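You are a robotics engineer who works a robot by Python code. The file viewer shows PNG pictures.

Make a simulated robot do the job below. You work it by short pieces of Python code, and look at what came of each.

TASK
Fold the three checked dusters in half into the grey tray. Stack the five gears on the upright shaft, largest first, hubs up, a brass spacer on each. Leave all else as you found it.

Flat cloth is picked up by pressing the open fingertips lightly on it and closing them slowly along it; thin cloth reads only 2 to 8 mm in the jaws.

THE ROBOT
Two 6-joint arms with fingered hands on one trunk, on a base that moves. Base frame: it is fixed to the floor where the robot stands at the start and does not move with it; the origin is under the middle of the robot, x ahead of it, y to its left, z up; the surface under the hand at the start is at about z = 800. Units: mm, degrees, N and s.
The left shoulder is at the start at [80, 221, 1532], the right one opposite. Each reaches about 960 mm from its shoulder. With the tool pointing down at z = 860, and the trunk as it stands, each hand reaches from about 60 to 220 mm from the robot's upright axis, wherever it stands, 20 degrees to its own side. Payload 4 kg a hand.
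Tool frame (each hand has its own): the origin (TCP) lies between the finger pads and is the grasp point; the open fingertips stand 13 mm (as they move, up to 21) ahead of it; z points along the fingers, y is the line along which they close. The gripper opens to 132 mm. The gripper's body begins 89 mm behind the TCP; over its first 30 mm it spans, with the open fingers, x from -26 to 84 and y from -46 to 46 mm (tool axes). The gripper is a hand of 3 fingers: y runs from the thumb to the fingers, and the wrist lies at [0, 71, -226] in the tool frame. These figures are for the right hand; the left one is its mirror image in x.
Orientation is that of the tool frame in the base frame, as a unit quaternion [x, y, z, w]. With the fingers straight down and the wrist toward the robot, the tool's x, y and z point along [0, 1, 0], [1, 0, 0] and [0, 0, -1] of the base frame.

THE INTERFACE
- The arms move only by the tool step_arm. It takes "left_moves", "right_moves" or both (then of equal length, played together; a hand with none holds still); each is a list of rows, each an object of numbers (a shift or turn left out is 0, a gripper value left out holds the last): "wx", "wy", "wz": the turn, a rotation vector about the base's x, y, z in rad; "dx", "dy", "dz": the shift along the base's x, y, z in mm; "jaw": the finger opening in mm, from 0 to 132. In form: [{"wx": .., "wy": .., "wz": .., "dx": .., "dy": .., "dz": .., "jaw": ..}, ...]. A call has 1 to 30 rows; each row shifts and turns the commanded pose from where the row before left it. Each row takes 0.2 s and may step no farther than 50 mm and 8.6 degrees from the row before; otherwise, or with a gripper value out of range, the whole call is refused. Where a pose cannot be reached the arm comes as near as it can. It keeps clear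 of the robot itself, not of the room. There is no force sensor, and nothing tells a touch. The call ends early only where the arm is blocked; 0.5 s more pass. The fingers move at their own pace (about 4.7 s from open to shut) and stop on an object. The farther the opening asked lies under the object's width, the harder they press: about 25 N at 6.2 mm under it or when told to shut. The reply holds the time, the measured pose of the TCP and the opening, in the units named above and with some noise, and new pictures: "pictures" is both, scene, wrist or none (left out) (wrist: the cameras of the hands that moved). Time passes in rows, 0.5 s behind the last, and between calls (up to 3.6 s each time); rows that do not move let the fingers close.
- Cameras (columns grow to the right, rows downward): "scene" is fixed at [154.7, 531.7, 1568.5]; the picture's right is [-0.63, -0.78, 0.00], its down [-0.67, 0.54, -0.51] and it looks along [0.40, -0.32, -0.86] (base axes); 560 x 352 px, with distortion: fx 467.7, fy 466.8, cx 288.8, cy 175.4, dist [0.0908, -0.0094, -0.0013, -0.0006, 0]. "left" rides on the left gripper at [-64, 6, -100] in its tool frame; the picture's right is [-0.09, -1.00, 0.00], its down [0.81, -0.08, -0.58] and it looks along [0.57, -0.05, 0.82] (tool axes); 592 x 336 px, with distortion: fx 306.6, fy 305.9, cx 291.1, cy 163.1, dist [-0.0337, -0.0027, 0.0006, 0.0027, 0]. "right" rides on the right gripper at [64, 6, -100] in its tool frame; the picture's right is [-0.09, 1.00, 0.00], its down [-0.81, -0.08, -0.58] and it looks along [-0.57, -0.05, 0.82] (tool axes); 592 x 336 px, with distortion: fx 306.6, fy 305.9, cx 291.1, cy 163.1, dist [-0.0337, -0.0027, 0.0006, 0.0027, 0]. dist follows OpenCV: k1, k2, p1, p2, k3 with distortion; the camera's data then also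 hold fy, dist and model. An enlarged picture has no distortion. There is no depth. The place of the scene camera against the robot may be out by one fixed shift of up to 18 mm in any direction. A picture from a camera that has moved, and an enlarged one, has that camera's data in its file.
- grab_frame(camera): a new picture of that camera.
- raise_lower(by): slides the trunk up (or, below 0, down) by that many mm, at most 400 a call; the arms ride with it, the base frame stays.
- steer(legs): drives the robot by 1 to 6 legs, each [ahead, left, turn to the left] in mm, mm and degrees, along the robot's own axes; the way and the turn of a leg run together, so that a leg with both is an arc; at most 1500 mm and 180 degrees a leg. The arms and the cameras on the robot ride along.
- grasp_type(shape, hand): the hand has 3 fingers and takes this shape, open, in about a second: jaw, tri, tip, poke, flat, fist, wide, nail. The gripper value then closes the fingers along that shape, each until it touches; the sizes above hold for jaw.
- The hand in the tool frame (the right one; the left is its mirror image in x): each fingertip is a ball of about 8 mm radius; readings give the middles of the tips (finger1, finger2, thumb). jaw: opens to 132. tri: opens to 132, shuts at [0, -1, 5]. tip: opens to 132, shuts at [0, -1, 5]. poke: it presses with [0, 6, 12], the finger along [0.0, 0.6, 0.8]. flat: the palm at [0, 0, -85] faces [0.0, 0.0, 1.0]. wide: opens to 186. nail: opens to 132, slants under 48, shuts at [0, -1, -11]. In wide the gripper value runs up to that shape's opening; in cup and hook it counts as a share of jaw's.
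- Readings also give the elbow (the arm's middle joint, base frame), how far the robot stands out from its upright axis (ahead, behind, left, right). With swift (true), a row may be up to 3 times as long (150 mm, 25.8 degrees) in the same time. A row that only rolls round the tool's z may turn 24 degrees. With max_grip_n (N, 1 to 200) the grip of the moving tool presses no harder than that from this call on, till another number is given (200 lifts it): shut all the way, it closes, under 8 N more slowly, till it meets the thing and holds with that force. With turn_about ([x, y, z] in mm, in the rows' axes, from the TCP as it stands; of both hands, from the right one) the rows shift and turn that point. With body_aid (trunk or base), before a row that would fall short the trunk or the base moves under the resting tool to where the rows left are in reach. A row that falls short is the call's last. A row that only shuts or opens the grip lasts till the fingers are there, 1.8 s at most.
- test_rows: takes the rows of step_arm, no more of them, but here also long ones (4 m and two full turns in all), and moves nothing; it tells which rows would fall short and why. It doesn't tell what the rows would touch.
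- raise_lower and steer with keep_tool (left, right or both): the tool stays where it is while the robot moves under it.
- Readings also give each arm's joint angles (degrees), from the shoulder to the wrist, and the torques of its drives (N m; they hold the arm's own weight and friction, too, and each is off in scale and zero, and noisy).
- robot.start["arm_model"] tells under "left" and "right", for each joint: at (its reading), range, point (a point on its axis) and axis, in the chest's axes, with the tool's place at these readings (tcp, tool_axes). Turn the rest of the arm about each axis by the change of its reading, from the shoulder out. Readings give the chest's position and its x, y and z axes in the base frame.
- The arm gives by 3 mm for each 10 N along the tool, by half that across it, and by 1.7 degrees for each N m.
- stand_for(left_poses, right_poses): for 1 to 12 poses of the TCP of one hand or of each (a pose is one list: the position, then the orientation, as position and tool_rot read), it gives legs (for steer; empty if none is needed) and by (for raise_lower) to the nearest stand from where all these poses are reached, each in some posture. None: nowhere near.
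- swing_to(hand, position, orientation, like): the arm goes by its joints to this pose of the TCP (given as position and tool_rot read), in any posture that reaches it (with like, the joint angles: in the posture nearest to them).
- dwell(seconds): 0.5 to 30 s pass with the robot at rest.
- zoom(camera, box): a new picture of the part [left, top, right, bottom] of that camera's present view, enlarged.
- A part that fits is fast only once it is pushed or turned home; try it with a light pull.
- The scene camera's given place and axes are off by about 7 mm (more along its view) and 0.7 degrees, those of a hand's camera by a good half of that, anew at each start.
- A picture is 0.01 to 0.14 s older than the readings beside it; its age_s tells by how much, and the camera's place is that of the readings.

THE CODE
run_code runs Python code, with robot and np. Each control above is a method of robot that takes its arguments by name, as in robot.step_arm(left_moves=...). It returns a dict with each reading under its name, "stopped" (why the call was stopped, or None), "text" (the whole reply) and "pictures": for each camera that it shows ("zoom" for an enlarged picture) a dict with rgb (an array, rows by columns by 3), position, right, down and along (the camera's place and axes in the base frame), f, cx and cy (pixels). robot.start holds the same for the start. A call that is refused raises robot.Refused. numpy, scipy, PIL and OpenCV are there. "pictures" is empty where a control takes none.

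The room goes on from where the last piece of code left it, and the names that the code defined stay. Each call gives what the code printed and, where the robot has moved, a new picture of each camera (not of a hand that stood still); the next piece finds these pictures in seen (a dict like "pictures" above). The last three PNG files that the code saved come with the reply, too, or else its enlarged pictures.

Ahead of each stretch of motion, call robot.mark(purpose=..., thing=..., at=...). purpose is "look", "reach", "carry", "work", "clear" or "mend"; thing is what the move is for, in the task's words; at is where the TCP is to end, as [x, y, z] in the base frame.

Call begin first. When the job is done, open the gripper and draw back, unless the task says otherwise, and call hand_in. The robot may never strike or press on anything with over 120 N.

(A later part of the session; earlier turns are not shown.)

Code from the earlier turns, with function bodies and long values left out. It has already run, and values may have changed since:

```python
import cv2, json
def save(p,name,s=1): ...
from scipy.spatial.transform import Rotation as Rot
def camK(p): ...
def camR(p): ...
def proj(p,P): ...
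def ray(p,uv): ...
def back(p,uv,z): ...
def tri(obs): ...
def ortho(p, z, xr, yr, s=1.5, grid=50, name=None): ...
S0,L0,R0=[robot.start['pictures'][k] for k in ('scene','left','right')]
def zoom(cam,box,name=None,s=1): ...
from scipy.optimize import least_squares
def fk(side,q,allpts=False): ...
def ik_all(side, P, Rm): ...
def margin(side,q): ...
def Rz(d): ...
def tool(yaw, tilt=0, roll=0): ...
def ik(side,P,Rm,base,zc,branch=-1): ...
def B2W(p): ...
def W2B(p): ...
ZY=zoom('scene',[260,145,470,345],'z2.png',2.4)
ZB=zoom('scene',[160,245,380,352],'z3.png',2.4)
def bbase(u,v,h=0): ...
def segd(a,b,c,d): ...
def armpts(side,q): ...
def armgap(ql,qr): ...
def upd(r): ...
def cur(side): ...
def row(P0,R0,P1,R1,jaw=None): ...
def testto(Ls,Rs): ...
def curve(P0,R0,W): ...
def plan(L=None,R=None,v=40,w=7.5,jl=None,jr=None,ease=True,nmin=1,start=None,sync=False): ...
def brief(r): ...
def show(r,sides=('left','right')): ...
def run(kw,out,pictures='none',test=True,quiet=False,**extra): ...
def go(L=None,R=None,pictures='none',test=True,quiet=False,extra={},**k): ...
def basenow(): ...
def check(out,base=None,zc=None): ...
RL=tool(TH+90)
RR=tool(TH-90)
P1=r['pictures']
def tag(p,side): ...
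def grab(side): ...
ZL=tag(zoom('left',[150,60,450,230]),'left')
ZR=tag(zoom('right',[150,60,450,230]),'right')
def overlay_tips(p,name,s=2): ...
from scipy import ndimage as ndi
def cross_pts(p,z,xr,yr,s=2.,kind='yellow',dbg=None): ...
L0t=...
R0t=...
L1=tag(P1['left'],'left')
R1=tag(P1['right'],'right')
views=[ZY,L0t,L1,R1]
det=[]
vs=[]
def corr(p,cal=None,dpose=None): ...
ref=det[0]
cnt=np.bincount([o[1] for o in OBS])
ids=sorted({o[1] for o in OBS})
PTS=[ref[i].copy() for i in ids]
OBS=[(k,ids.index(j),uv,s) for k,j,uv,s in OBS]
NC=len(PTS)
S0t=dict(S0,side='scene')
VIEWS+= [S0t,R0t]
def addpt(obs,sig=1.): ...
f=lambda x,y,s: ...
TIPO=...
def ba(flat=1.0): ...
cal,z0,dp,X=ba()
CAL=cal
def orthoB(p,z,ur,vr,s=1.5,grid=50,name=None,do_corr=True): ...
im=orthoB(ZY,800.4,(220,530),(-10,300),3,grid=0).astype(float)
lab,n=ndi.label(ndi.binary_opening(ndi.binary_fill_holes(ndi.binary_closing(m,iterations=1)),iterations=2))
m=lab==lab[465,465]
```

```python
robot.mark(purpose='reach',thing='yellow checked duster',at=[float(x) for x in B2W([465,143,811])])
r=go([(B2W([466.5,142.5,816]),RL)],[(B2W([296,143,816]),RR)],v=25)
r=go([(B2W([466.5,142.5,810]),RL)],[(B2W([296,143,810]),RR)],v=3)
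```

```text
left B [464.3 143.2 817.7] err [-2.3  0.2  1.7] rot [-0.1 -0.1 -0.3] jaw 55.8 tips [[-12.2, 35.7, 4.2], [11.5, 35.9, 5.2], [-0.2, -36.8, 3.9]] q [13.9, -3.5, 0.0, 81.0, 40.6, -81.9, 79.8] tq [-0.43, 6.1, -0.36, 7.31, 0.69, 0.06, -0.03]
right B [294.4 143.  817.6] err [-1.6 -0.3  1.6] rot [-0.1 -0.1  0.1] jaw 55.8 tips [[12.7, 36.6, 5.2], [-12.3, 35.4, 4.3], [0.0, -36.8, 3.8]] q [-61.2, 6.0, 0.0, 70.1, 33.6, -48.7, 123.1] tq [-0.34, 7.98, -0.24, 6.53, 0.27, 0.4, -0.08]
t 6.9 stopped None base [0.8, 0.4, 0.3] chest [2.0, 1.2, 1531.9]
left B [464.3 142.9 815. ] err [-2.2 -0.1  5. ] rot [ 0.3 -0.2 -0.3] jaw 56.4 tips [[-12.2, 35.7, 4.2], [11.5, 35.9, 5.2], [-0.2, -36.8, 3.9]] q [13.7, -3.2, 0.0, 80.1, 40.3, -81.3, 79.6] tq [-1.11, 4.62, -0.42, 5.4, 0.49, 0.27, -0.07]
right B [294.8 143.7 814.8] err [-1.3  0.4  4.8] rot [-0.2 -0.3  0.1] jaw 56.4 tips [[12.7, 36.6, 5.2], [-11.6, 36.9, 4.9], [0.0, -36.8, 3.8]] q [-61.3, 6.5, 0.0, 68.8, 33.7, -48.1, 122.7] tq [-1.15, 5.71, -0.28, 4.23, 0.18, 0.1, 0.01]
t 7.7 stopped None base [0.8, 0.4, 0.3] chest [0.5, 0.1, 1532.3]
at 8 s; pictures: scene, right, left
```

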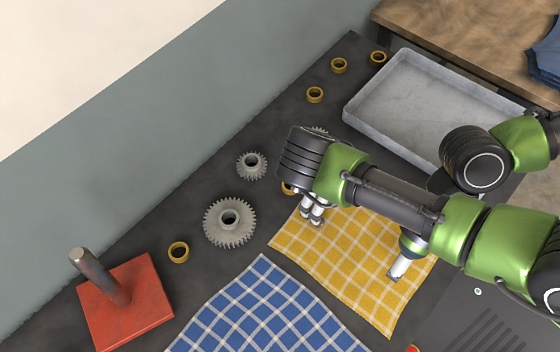

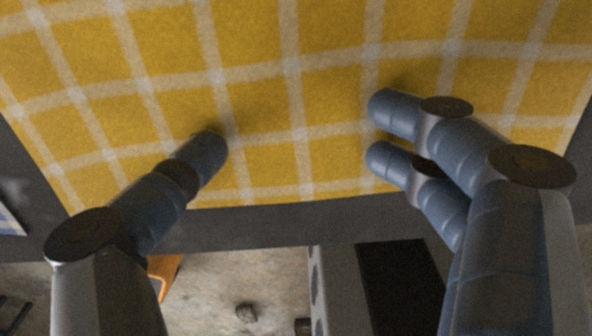

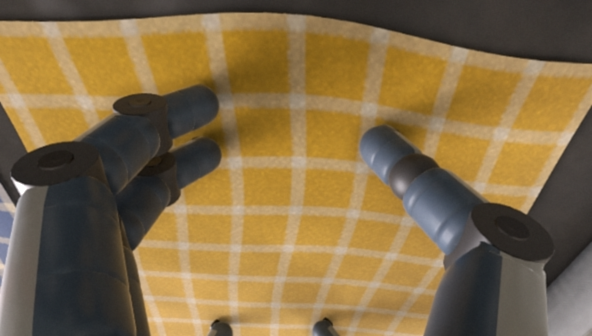

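```python
def jaws(jl=None,jr=None,pictures='none',**extra):
    kw={}
    if jl is not None: kw['left_moves']=[{'jaw':float(j)} for j in np.atleast_1d(jl)]
    if jr is not None: kw['right_moves']=[{'jaw':float(j)} for j in np.atleast_1d(jr)]
    if pictures!='none': kw['pictures']=pictures
    r=upd(robot.step_arm(**kw,**extra)); show(r,[k[:-6] for k in kw if k.endswith('_moves')]); return r
robot.mark(purpose='work',thing='yellow checked duster',at=[float(x) for x in B2W([465,143,815])])
js=[50,44,38,32,26]
r=jaws(js,js)
save(grab('left'),'l.png',2);save(grab('right'),'r.png',2)
```

```text
left B [465.2 142.7 815.2] err [-1.3 -0.1  5.2] rot [-0.2 -0.3 -0.3] jaw 27.5 tips [[-11.7, 20.8, 4.5], [11.5, 21.9, 5.0], [-0.4, -22.5, 3.6]] q [13.8, -3.2, 0.0, 80.0, 40.7, -81.4, 79.4] tq [-0.33, 4.06, -0.6, 4.79, -0.2, 0.26, 0.0]
right B [294.7 145.3 814.4] err [-1.7  2.   4.4] rot [ 0.1 -0.2  0.1] jaw 28.6 tips [[11.8, 19.5, 5.1], [-12.1, 19.4, 3.5], [0.4, -24.3, 3.8]] q [-61.3, 6.5, 0.0, 68.8, 34.1, -47.8, 122.5] tq [0.21, 4.25, -0.53, 3.4, -0.27, -0.25, -0.06]
t 12.0 stopped None base [0.8, 0.4, 0.3] chest [0.6, 1.0, 1532.0]
at 12 s; pictures: scene, right, left, l.png, r.png
```

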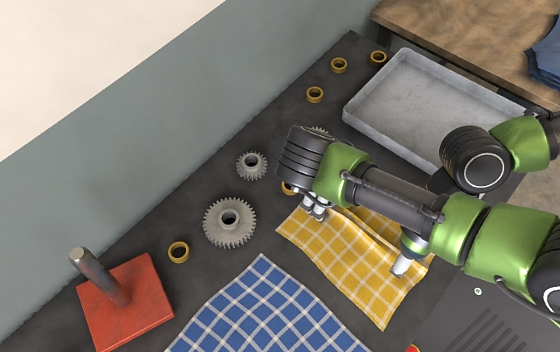

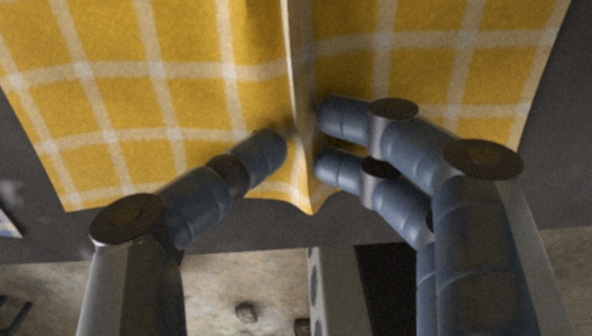

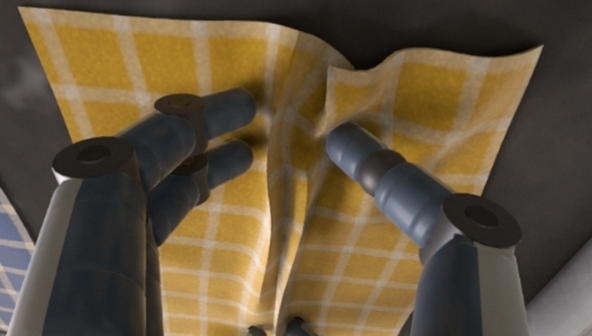

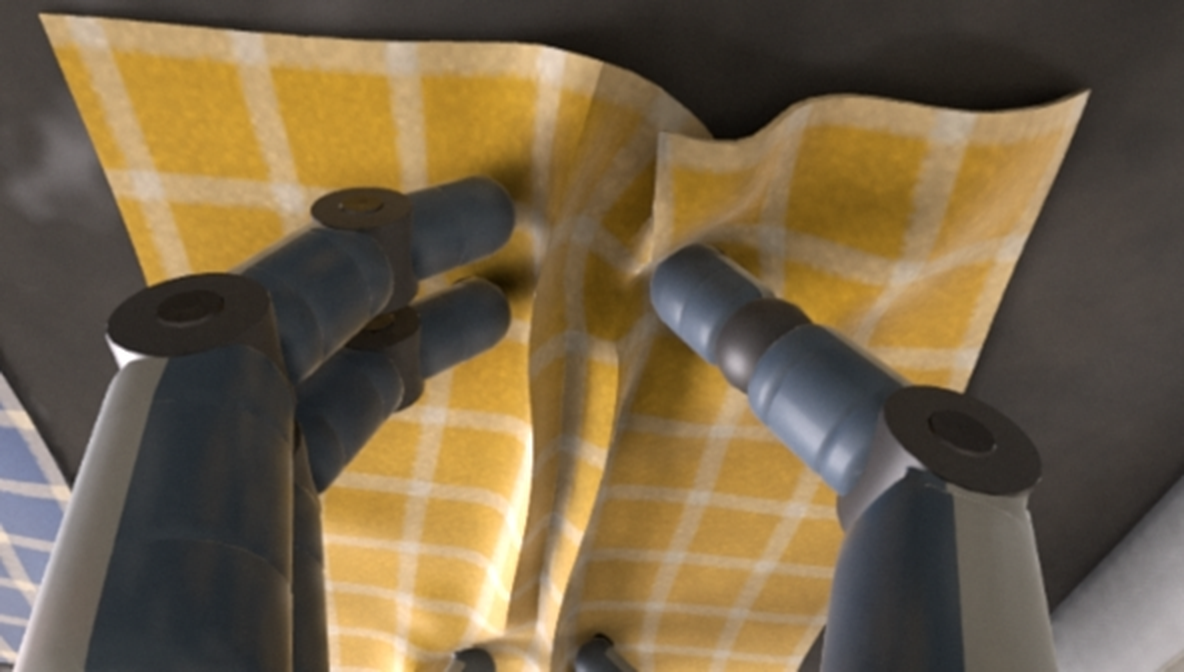

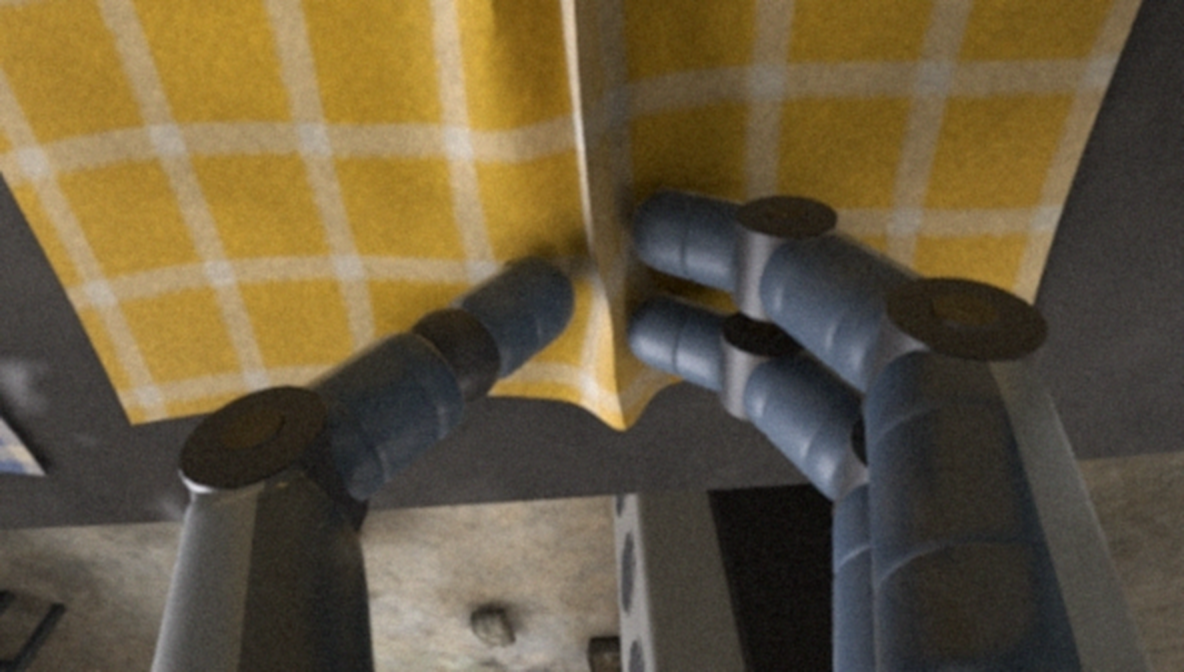

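```python
r=jaws([0,0],[0,0])
save(grab('left'),'l.png',2);save(grab('right'),'r.png',2)
```

```text
left B [464.5 142.9 812.6] err [-2.   0.   2.6] rot [-0.2 -0.1 -0.3] jaw 12.2 tips [[-11.9, 8.3, 3.2], [12.7, 8.3, 1.8], [0.7, -6.1, -0.6]] q [13.8, -3.1, 0.0, 79.6, 40.7, -81.2, 79.1] tq [-0.26, 5.34, -0.47, 7.28, 0.38, 0.01, 0.03]
right B [294.8 144.8 815.2] err [-1.5  1.5  5.2] rot [0.  0.  0.1] jaw 3.1 tips [[12.6, 16.1, 4.7], [-11.4, 16.8, 5.0], [0.1, -5.4, 5.4]] q [-61.2, 6.4, 0.0, 69.0, 34.0, -48.2, 122.6] tq [0.17, 5.17, -0.46, 4.41, -0.07, 0.37, -0.21]
t 14.5 stopped None base [0.8, 0.5, 0.3] chest [0.9, 1.1, 1531.9]
at 15 s; pictures: scene, right, left, l.png, r.png
```

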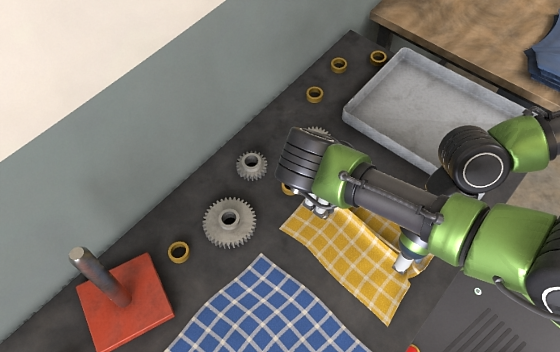

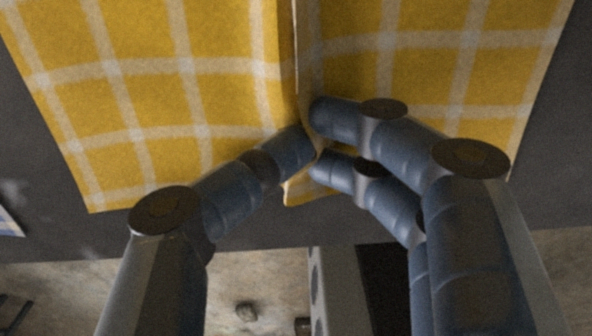

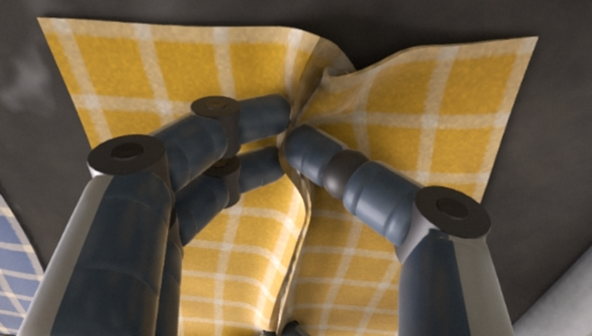

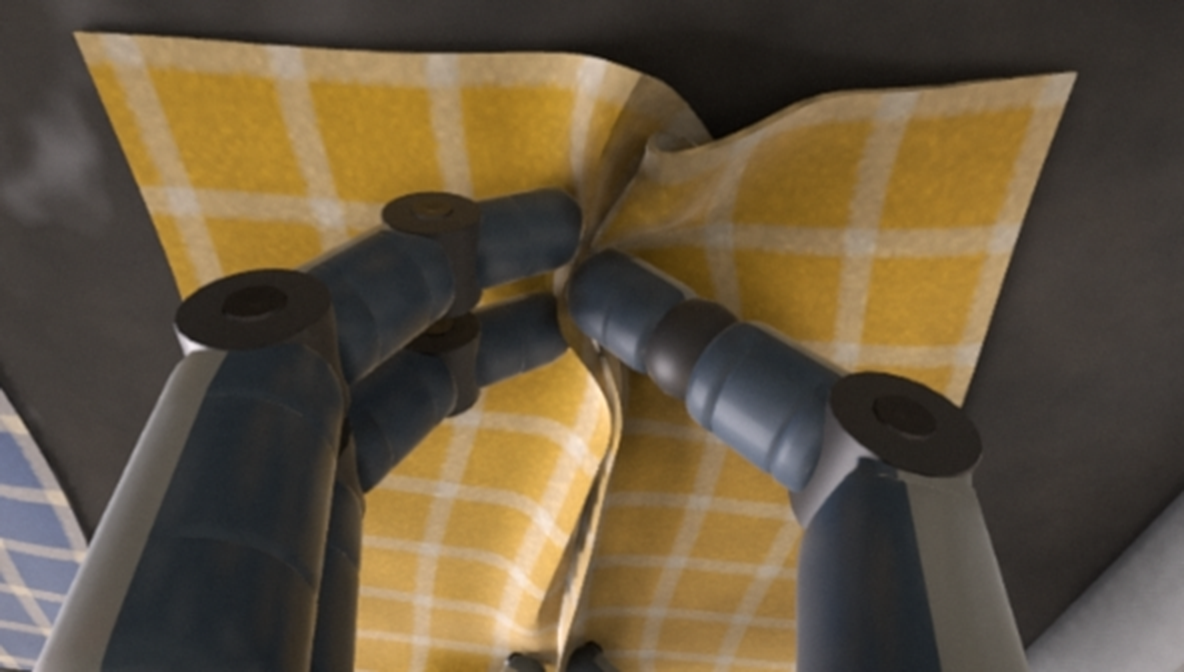

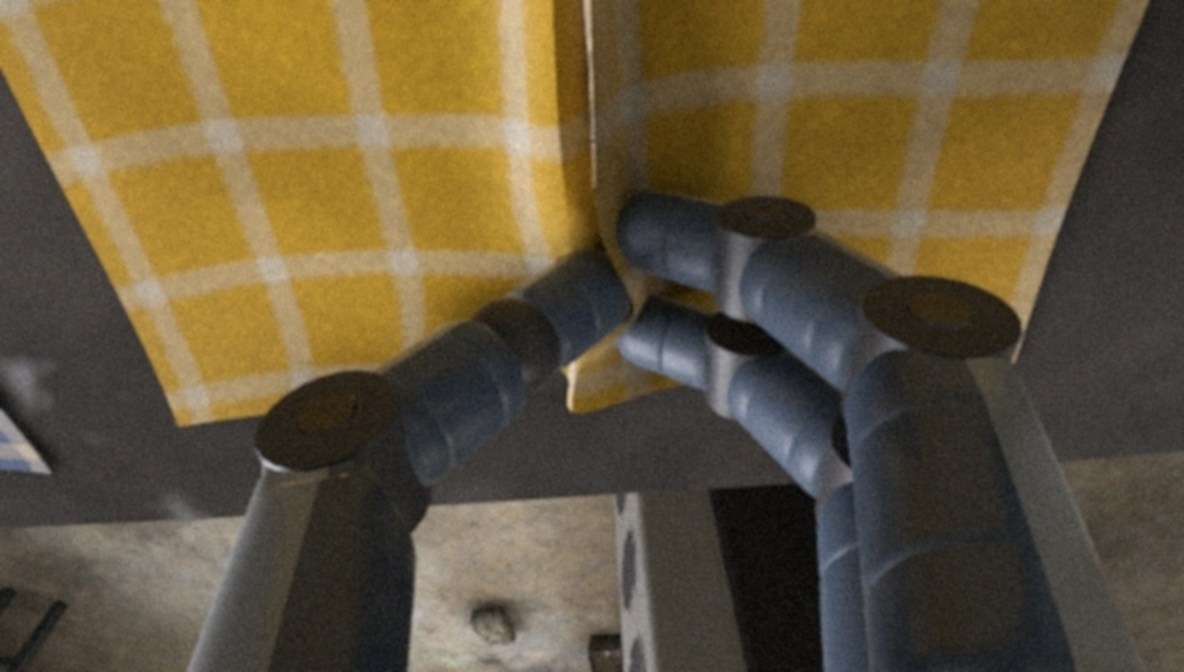

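```python
def pair(W,hs=85,ang=0):
    d=np.array([np.cos(np.radians(ang)),np.sin(np.radians(ang)),0])
    L=[];R=[]
    for w in W:
        c=np.array(w[:3],float)+np.array([1.5,0,0]); tl=w[3] if len(w)>3 else 0
        T=Rot.from_rotvec(B2W([1,0,0])*np.radians(tl)).as_matrix()
        L.append((B2W(c+hs*d),T@Rz(ang)@RL)); R.append((B2W(c-hs*d),T@Rz(ang)@RR))
    return L,R
robot.mark(purpose='carry',thing='yellow checked duster',at=[float(x) for x in B2W([497,-200,825])])
L,R=pair([(380,143,840),(382,130,900)])
r=go(L,R,v=15,sync=True)
save(grab('left'),'l.png',2);save(grab('right'),'r.png',2); zoom('scene',[260,145,470,345],'z1.png',2);
```

```text
left B [466.2 130.8 901.1] err [-2.4  0.4  1.1] rot [-0.1 -0.  -0.3] jaw 10.9 tips [[-11.2, 7.1, 3.0], [11.2, 8.0, 2.7], [0.7, -6.1, -0.6]] q [11.8, -5.9, 0.0, 97.6, 40.1, -91.6, 90.7] tq [-1.23, 6.91, -0.28, 8.65, 0.78, 0.21, 0.0]
right B [297.4 130.3 901. ] err [-1.2  0.   1. ] rot [ 0.  -0.1  0.1] jaw 2.7 tips [[11.9, 11.8, 4.5], [-11.7, 10.5, 4.1], [0.3, -0.6, 2.1]] q [-59.7, 1.6, 0.0, 89.5, 28.9, -62.3, 131.0] tq [-0.82, 6.57, -0.66, 7.24, 0.29, 0.1, 0.08]
t 17.1 stopped None base [0.8, 0.4, 0.3] chest [2.0, 1.2, 1531.9]
at 17 s; pictures: scene, right, left, l.png, r.png, z1.png
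```

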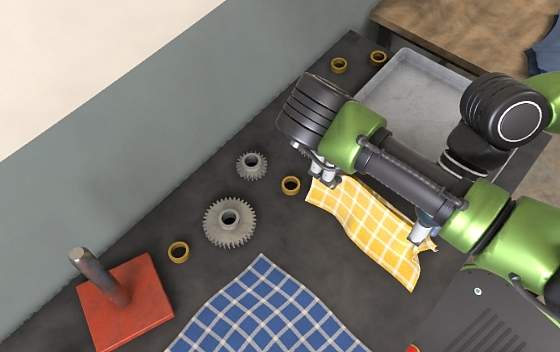

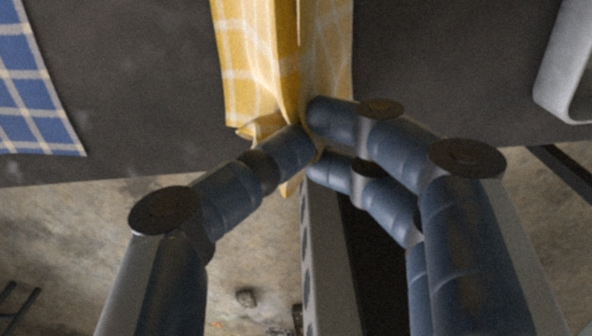

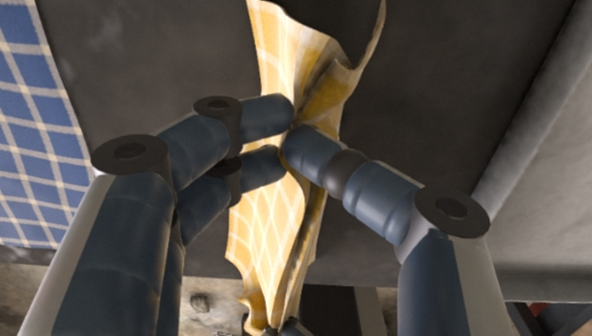

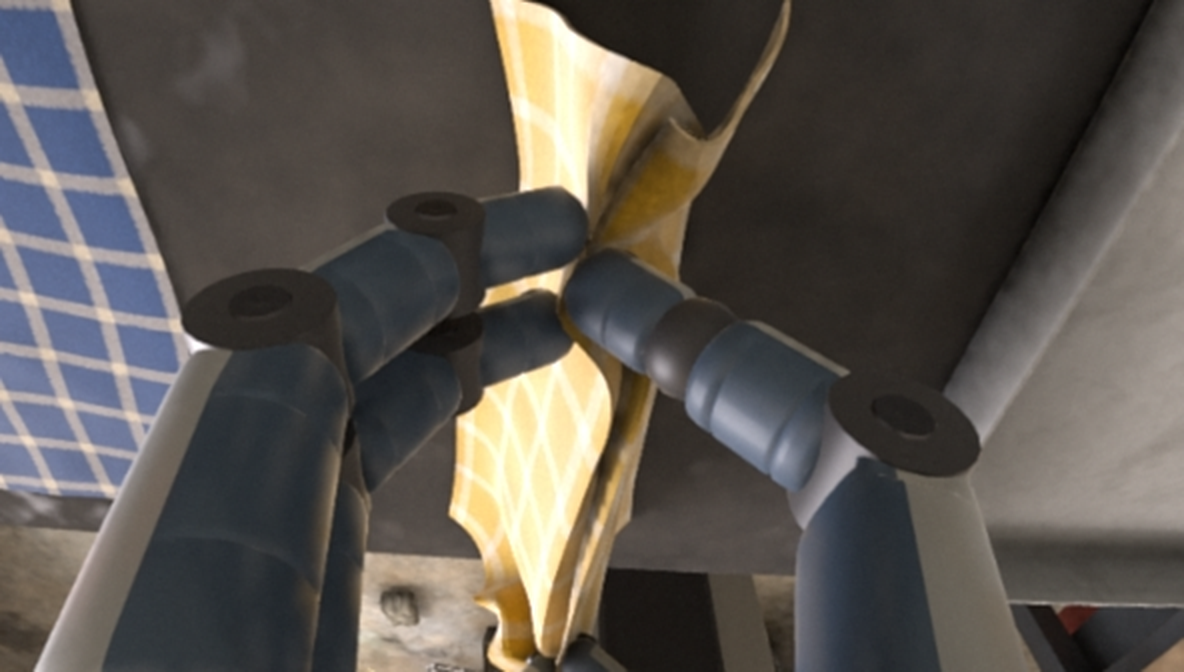

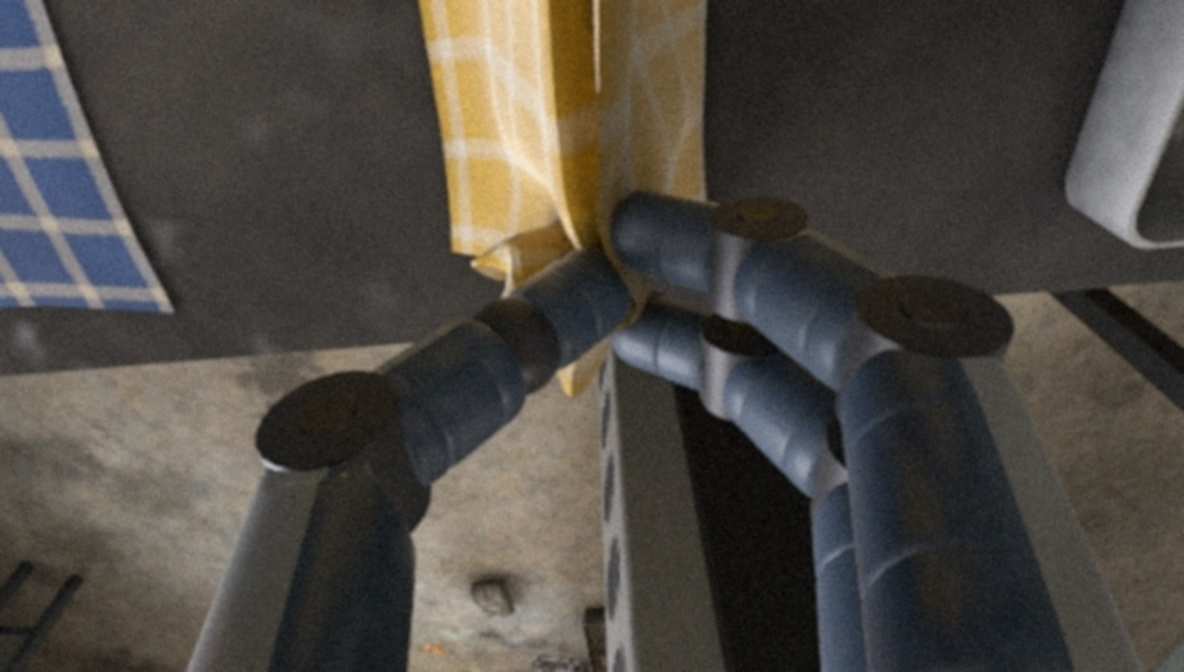

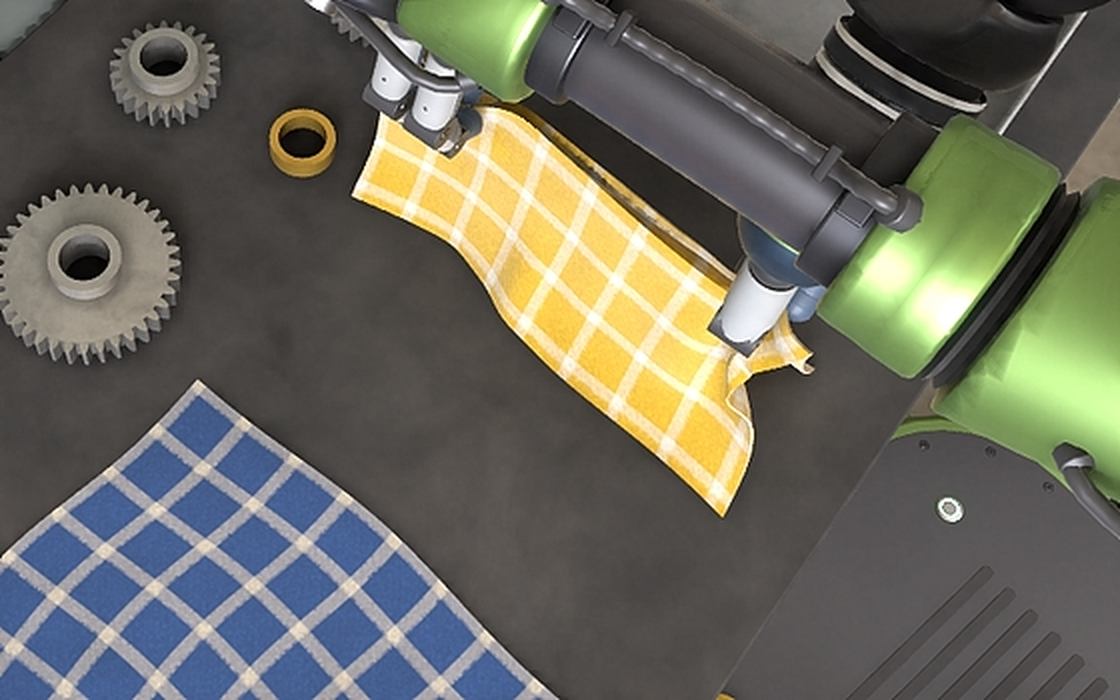

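```python
def toolpt(p,uv,x):
    q=corr(p); o=p['Rt'].T@(q['position']-p['tcp']); d=p['Rt'].T@ray(q,uv)[0]
    return o+d*(x-o[0])/d[0]
print('jaw56 DIP',toolpt(L1,f(283,205,2),-21),'PIP',toolpt(L1,f(115,320,2),-22),'thumb',toolpt(L1,f(1025,458,2),-11),toolpt(L1,f(823,352,2),0))
Lc=grab('left')
print('shut DIP',toolpt(Lc,f(436,208,2),-21),'PIP',toolpt(Lc,f(262,300,2),-22),'thumb',toolpt(Lc,f(903,412,2),-11),toolpt(Lc,f(690,345,2),0))
print('open DIP',toolpt(L0t,f(133,207,2),-21),'PIP',toolpt(L0t,f(65,328,2),-22),'thumb',toolpt(L0t,f(1038,465,2),-11),toolpt(L0t,f(960,345,2),0))
L,R=pair([(395,90,945),(412,10,955),(412,-40,945),(412,-80,915),(412,-125,888),(412,-178,850),(412,-207,824)])
kw,out=plan(L,R,v=18,sync=True); check(out); print(len(kw['left_moves']))
```

```text
jaw56 DIP [-21.   47.8 -15.5] PIP [-22.   52.9 -48.6] thumb [-11.  -56.5 -49. ] [  0.  -44.4 -14.4]
shut DIP [-21.   24.8 -11.9] PIP [-22.   39.2 -42.5] thumb [-11.  -43.4 -41.7] [  0.  -19.9 -15.1]
open DIP [-21.   71.7 -18.5] PIP [-22.   60.1 -49.8] thumb [-11.  -56.2 -49.5] [  0.  -72.1  -7.9]
left margins [24, 23, 23, 22, 22, 22, 23, 24, 25, 27, 28, 30, 31, 33, 35, 38, 41, 43, 45, 48, 50, 53, 56, 56, 51, 45, 40, 38]
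right margins [41, 41, 41, 41, 41, 42, 41, 40, 38, 36, 35, 34, 33, 32, 32, 32, 32, 31, 31, 30, 30, 29, 29, 28, 28, 28, 28, 28]
gap [119, 119, 118, 119, 121, 125, 129, 135, 140, 145, 151, 156, 160, 165, 169, 169, 169, 170, 170, 170, 170, 170, 170, 170, 170, 170, 170, 170]
27
at 17 s; pictures: none, as the robot has not moved
```

```python
L,R=pair([(395,90,945),(412,10,955),(412,-40,945),(412,-80,915),(412,-125,888)])
r=go(L,R,v=18,sync=True)
save(grab('left'),'l.png',2);save(grab('right'),'r.png',2); zoom('scene',[335,40,550,205],'z1.png',2);
```

```text
left B [ 496.3 -124.7  889.4] err [-2.3 -0.2  1.4] rot [-0.1 -0.1 -0.3] jaw 10.9 tips [[-11.2, 7.1, 3.0], [11.2, 8.0, 2.7], [0.7, -6.1, -0.6]] q [-22.6, 11.2, 0.0, 75.8, 35.6, -66.4, 115.3] tq [-0.35, 12.1, -0.09, 8.82, 0.46, 0.45, -0.14]
right B [ 327.3 -124.4  889.1] err [-1.3  0.3  1.1] rot [ 0.  -0.1  0.1] jaw 2.7 tips [[11.9, 11.8, 4.5], [-11.7, 10.5, 4.1], [0.3, -0.6, 2.1]] q [-19.0, -13.1, 0.0, 102.3, 39.8, -84.5, 95.0] tq [-1.22, 2.02, -0.32, 6.64, 0.41, -0.13, 0.07]
t 22.5 stopped None base [0.8, 0.4, 0.3] chest [2.6, -0.4, 1531.9]
at 23 s; pictures: scene, right, left, l.png, r.png, z1.png
```

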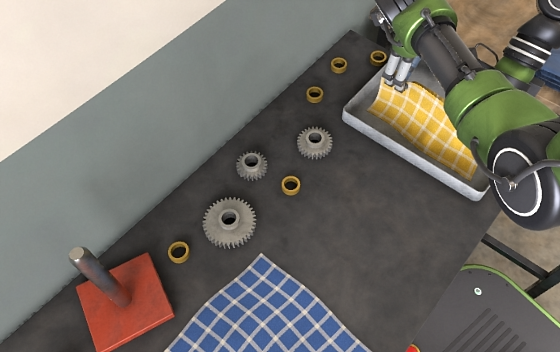

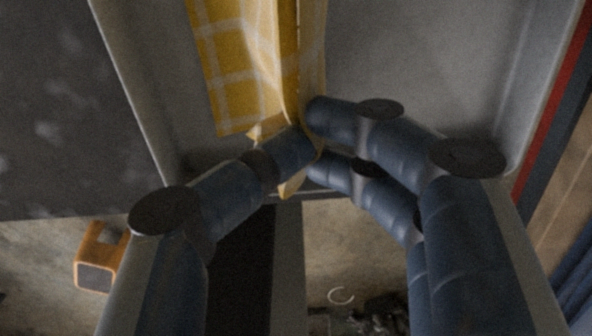

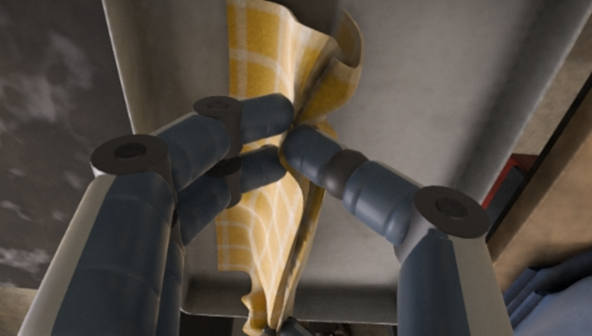

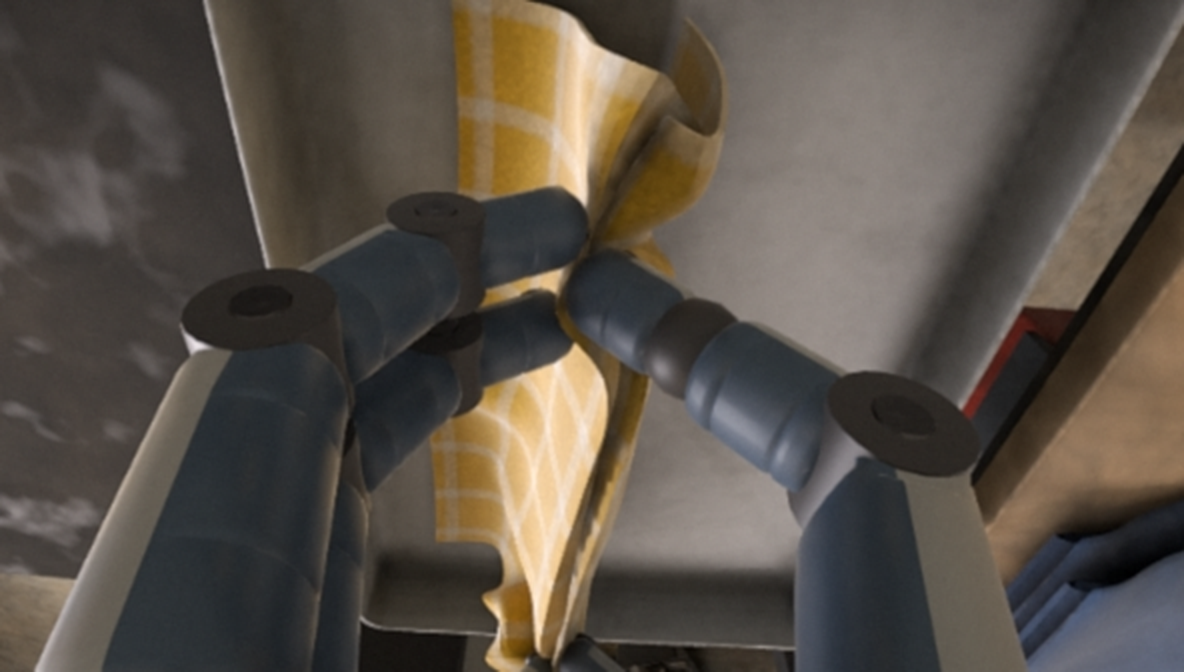

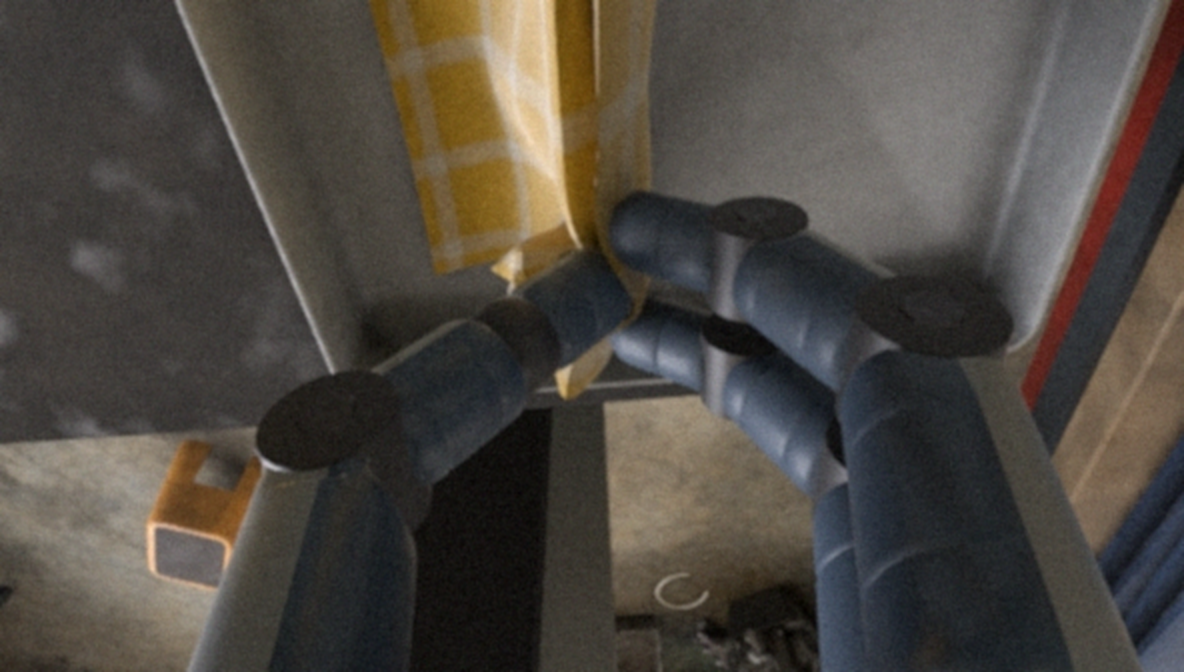

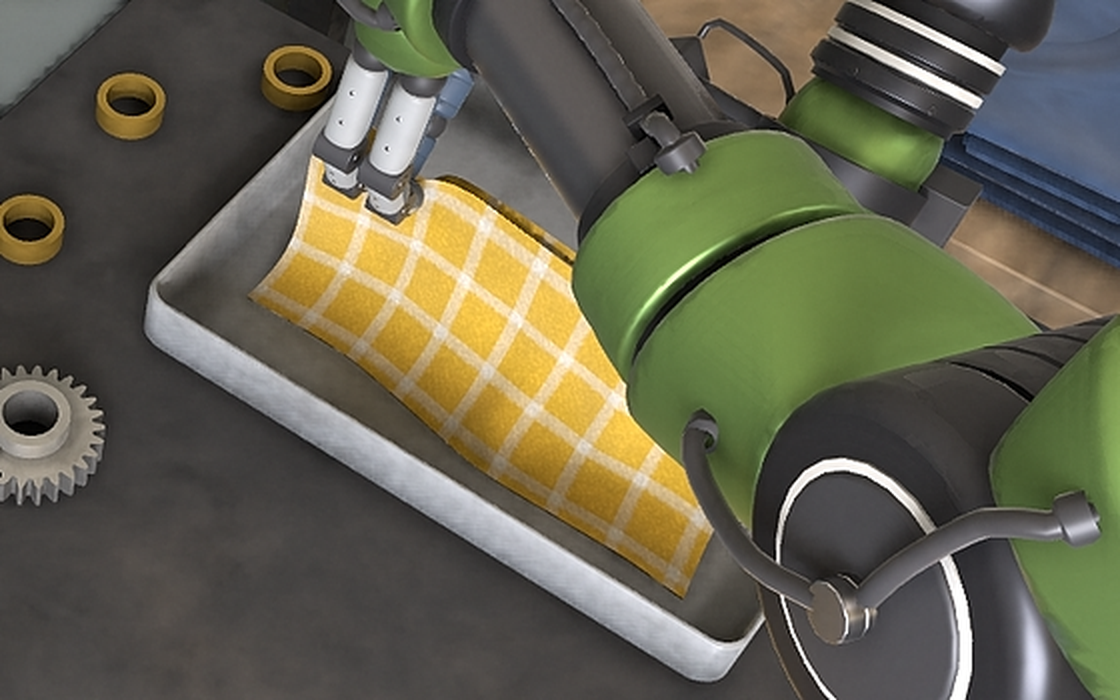

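```python
Lc=grab('left'); print(W2B(back(corr(Lc),[f(688,18,2),f(456,5,2),f(437,540,2)],804)))
L,R=pair([(412,-160,882),(412,-185,868)])
r=go(L,R,v=12,sync=True)
save(grab('left'),'l.png',2);save(grab('right'),'r.png',2); zoom('scene',[335,40,550,205],'z1.png',2);
```

```text
[[ 534.7 -150.8  804. ]
 [ 532.8  -86.4  804. ]
 [ 287.6  -68.   804. ]]
left B [ 496.9 -184.7  869. ] err [-1.6 -0.   1. ] rot [0.1 0.1 0.1] jaw 10.9 tips [[-11.2, 7.1, 3.0], [11.2, 8.0, 2.7], [0.7, -6.1, -0.6]] q [-28.5, 18.6, 0.0, 62.1, 35.5, -57.7, 116.9] tq [-0.2, 14.53, -0.33, 8.76, 0.36, 0.46, -0.03]
right B [ 327.5 -184.8  869. ] err [-1. -0.  1.] rot [ 0.1 -0.1  0.1] jaw 2.7 tips [[11.9, 11.8, 4.5], [-12.5, 9.3, 4.1], [0.3, -0.6, 2.1]] q [-7.2, -12.8, 0.0, 98.7, 39.9, -89.6, 83.8] tq [-1.35, 2.55, -0.56, 6.31, 0.36, -0.31, 0.07]
t 25.5 stopped None base [0.8, 0.4, 0.3] chest [2.8, -0.8, 1531.9]
at 26 s; pictures: scene, right, left, l.png, r.png, z1.png
```

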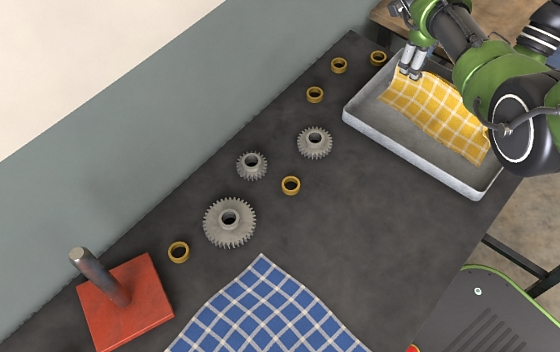

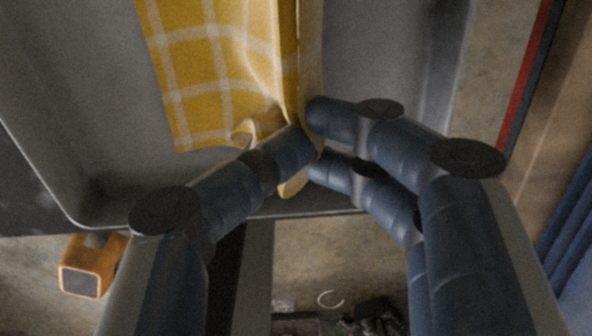

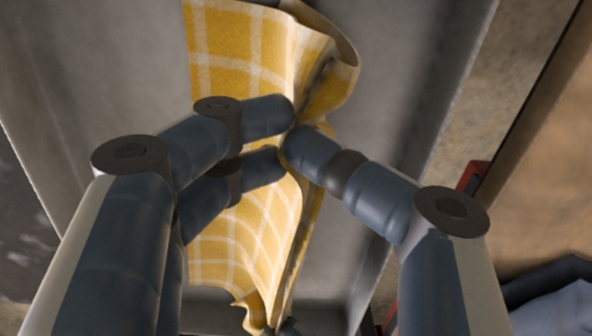

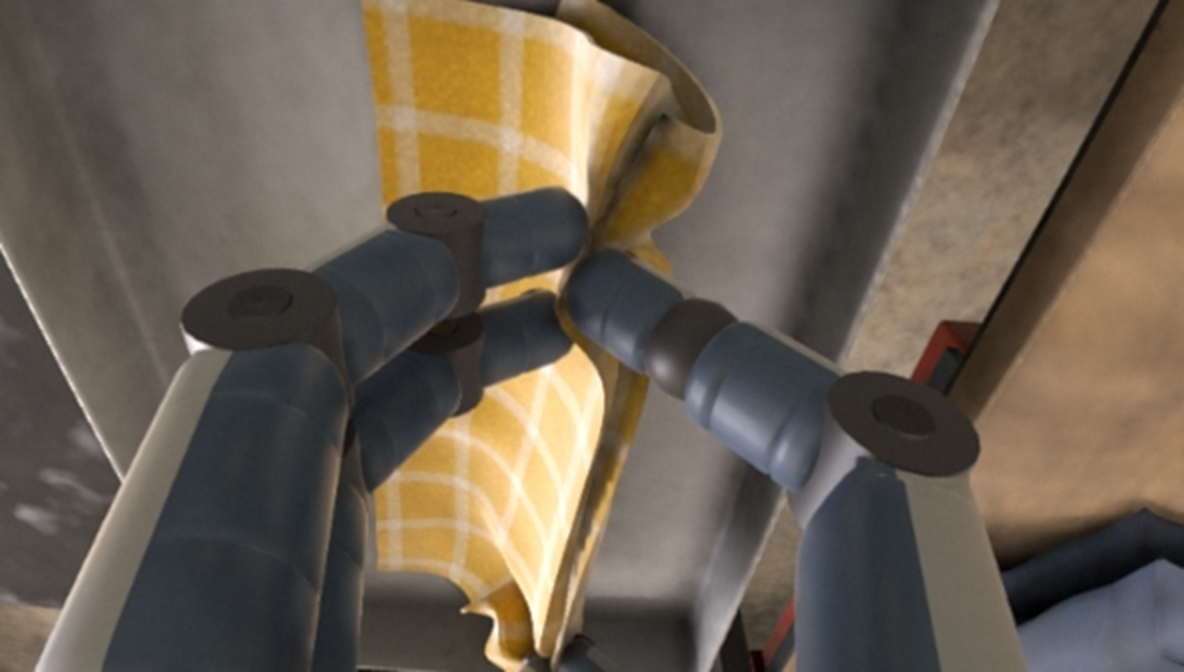

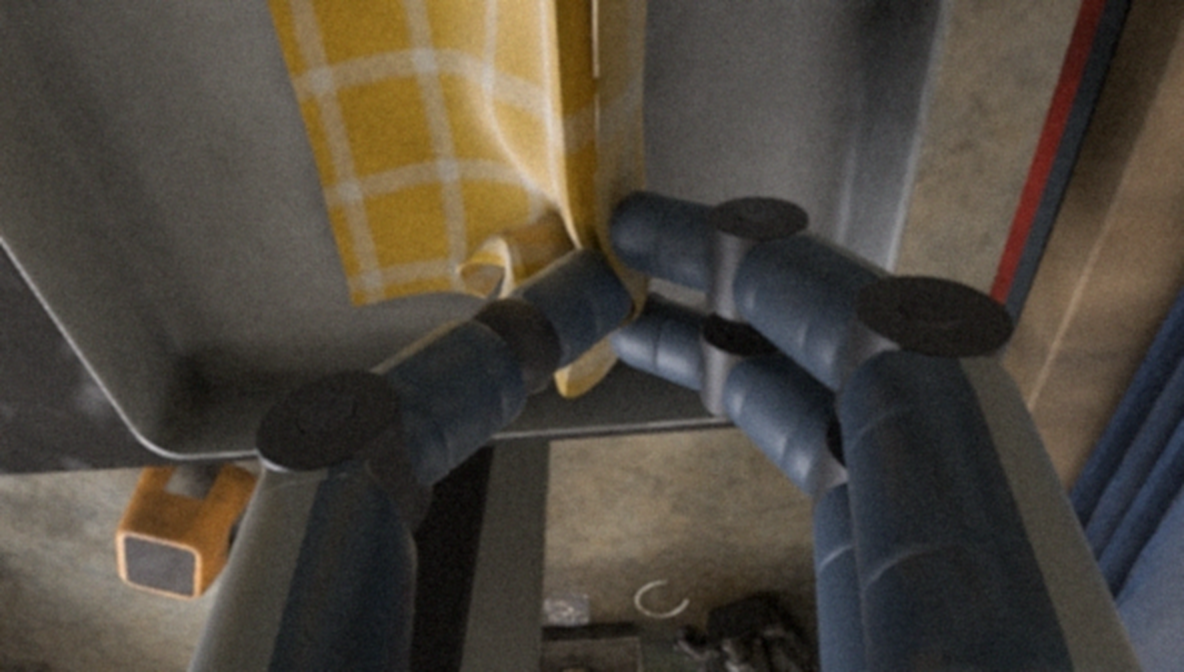

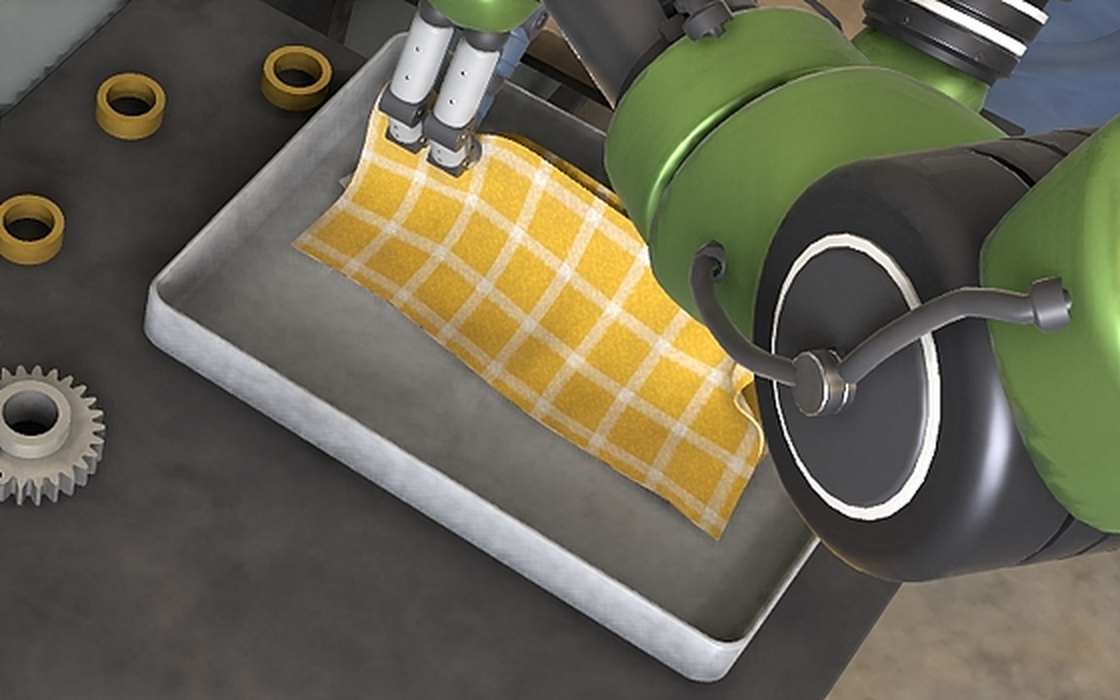

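```python
Lc=grab('left');Rc=grab('right'); print(W2B(back(corr(Lc),[f(998,3,2),f(840,360,2)],835)),W2B(back(corr(Rc),[f(941,3,2),f(900,262,2),f(3,247,2),f(100,395,2),f(600,431,2)],835)))
L,R=pair([(412,-212,858),(412,-222,845),(412,-213,824)])
r=go(L,R,v=10,sync=True)
save(grab('left'),'l.png',2);save(grab('right'),'r.png',2); zoom('scene',[335,40,550,205],'z1.png',2);
```

```text
[[ 551.4 -263.2  835. ]
 [ 458.8 -261.6  835. ]] [[ 369.2 -259.7  835. ]
 [ 308.6 -263.   835. ]
 [ 336.   -32.3  835. ]
 [ 285.   -30.8  835. ]
 [ 256.1 -181.8  835. ]]
left B [ 496.1 -212.9  824.9] err [-2.3 -0.4  0.9] rot [-0.   0.1  0.1] jaw 10.5 tips [[-11.2, 7.1, 3.0], [12.6, 7.6, 2.0], [0.7, -6.1, -0.6]] q [-31.0, 26.5, 0.0, 41.8, 40.7, -46.6, 109.7] tq [0.67, 17.16, -0.49, 7.95, 0.26, 0.7, -0.22]
right B [ 327.  -213.   825.4] err [-1.4 -0.3  1.4] rot [ 0.  -0.1  0.1] jaw 2.7 tips [[11.9, 11.8, 4.5], [-12.5, 9.3, 4.1], [0.3, -0.6, 2.1]] q [-1.8, -10.7, 0.0, 89.4, 39.3, -87.4, 75.0] tq [-0.64, 1.27, -0.33, 5.58, 0.33, -0.54, 0.14]
t 30.7 stopped None base [0.8, 0.4, 0.3] chest [2.8, -1.0, 1531.9]
at 31 s; pictures: scene, right, left, l.png, r.png, z1.png
```

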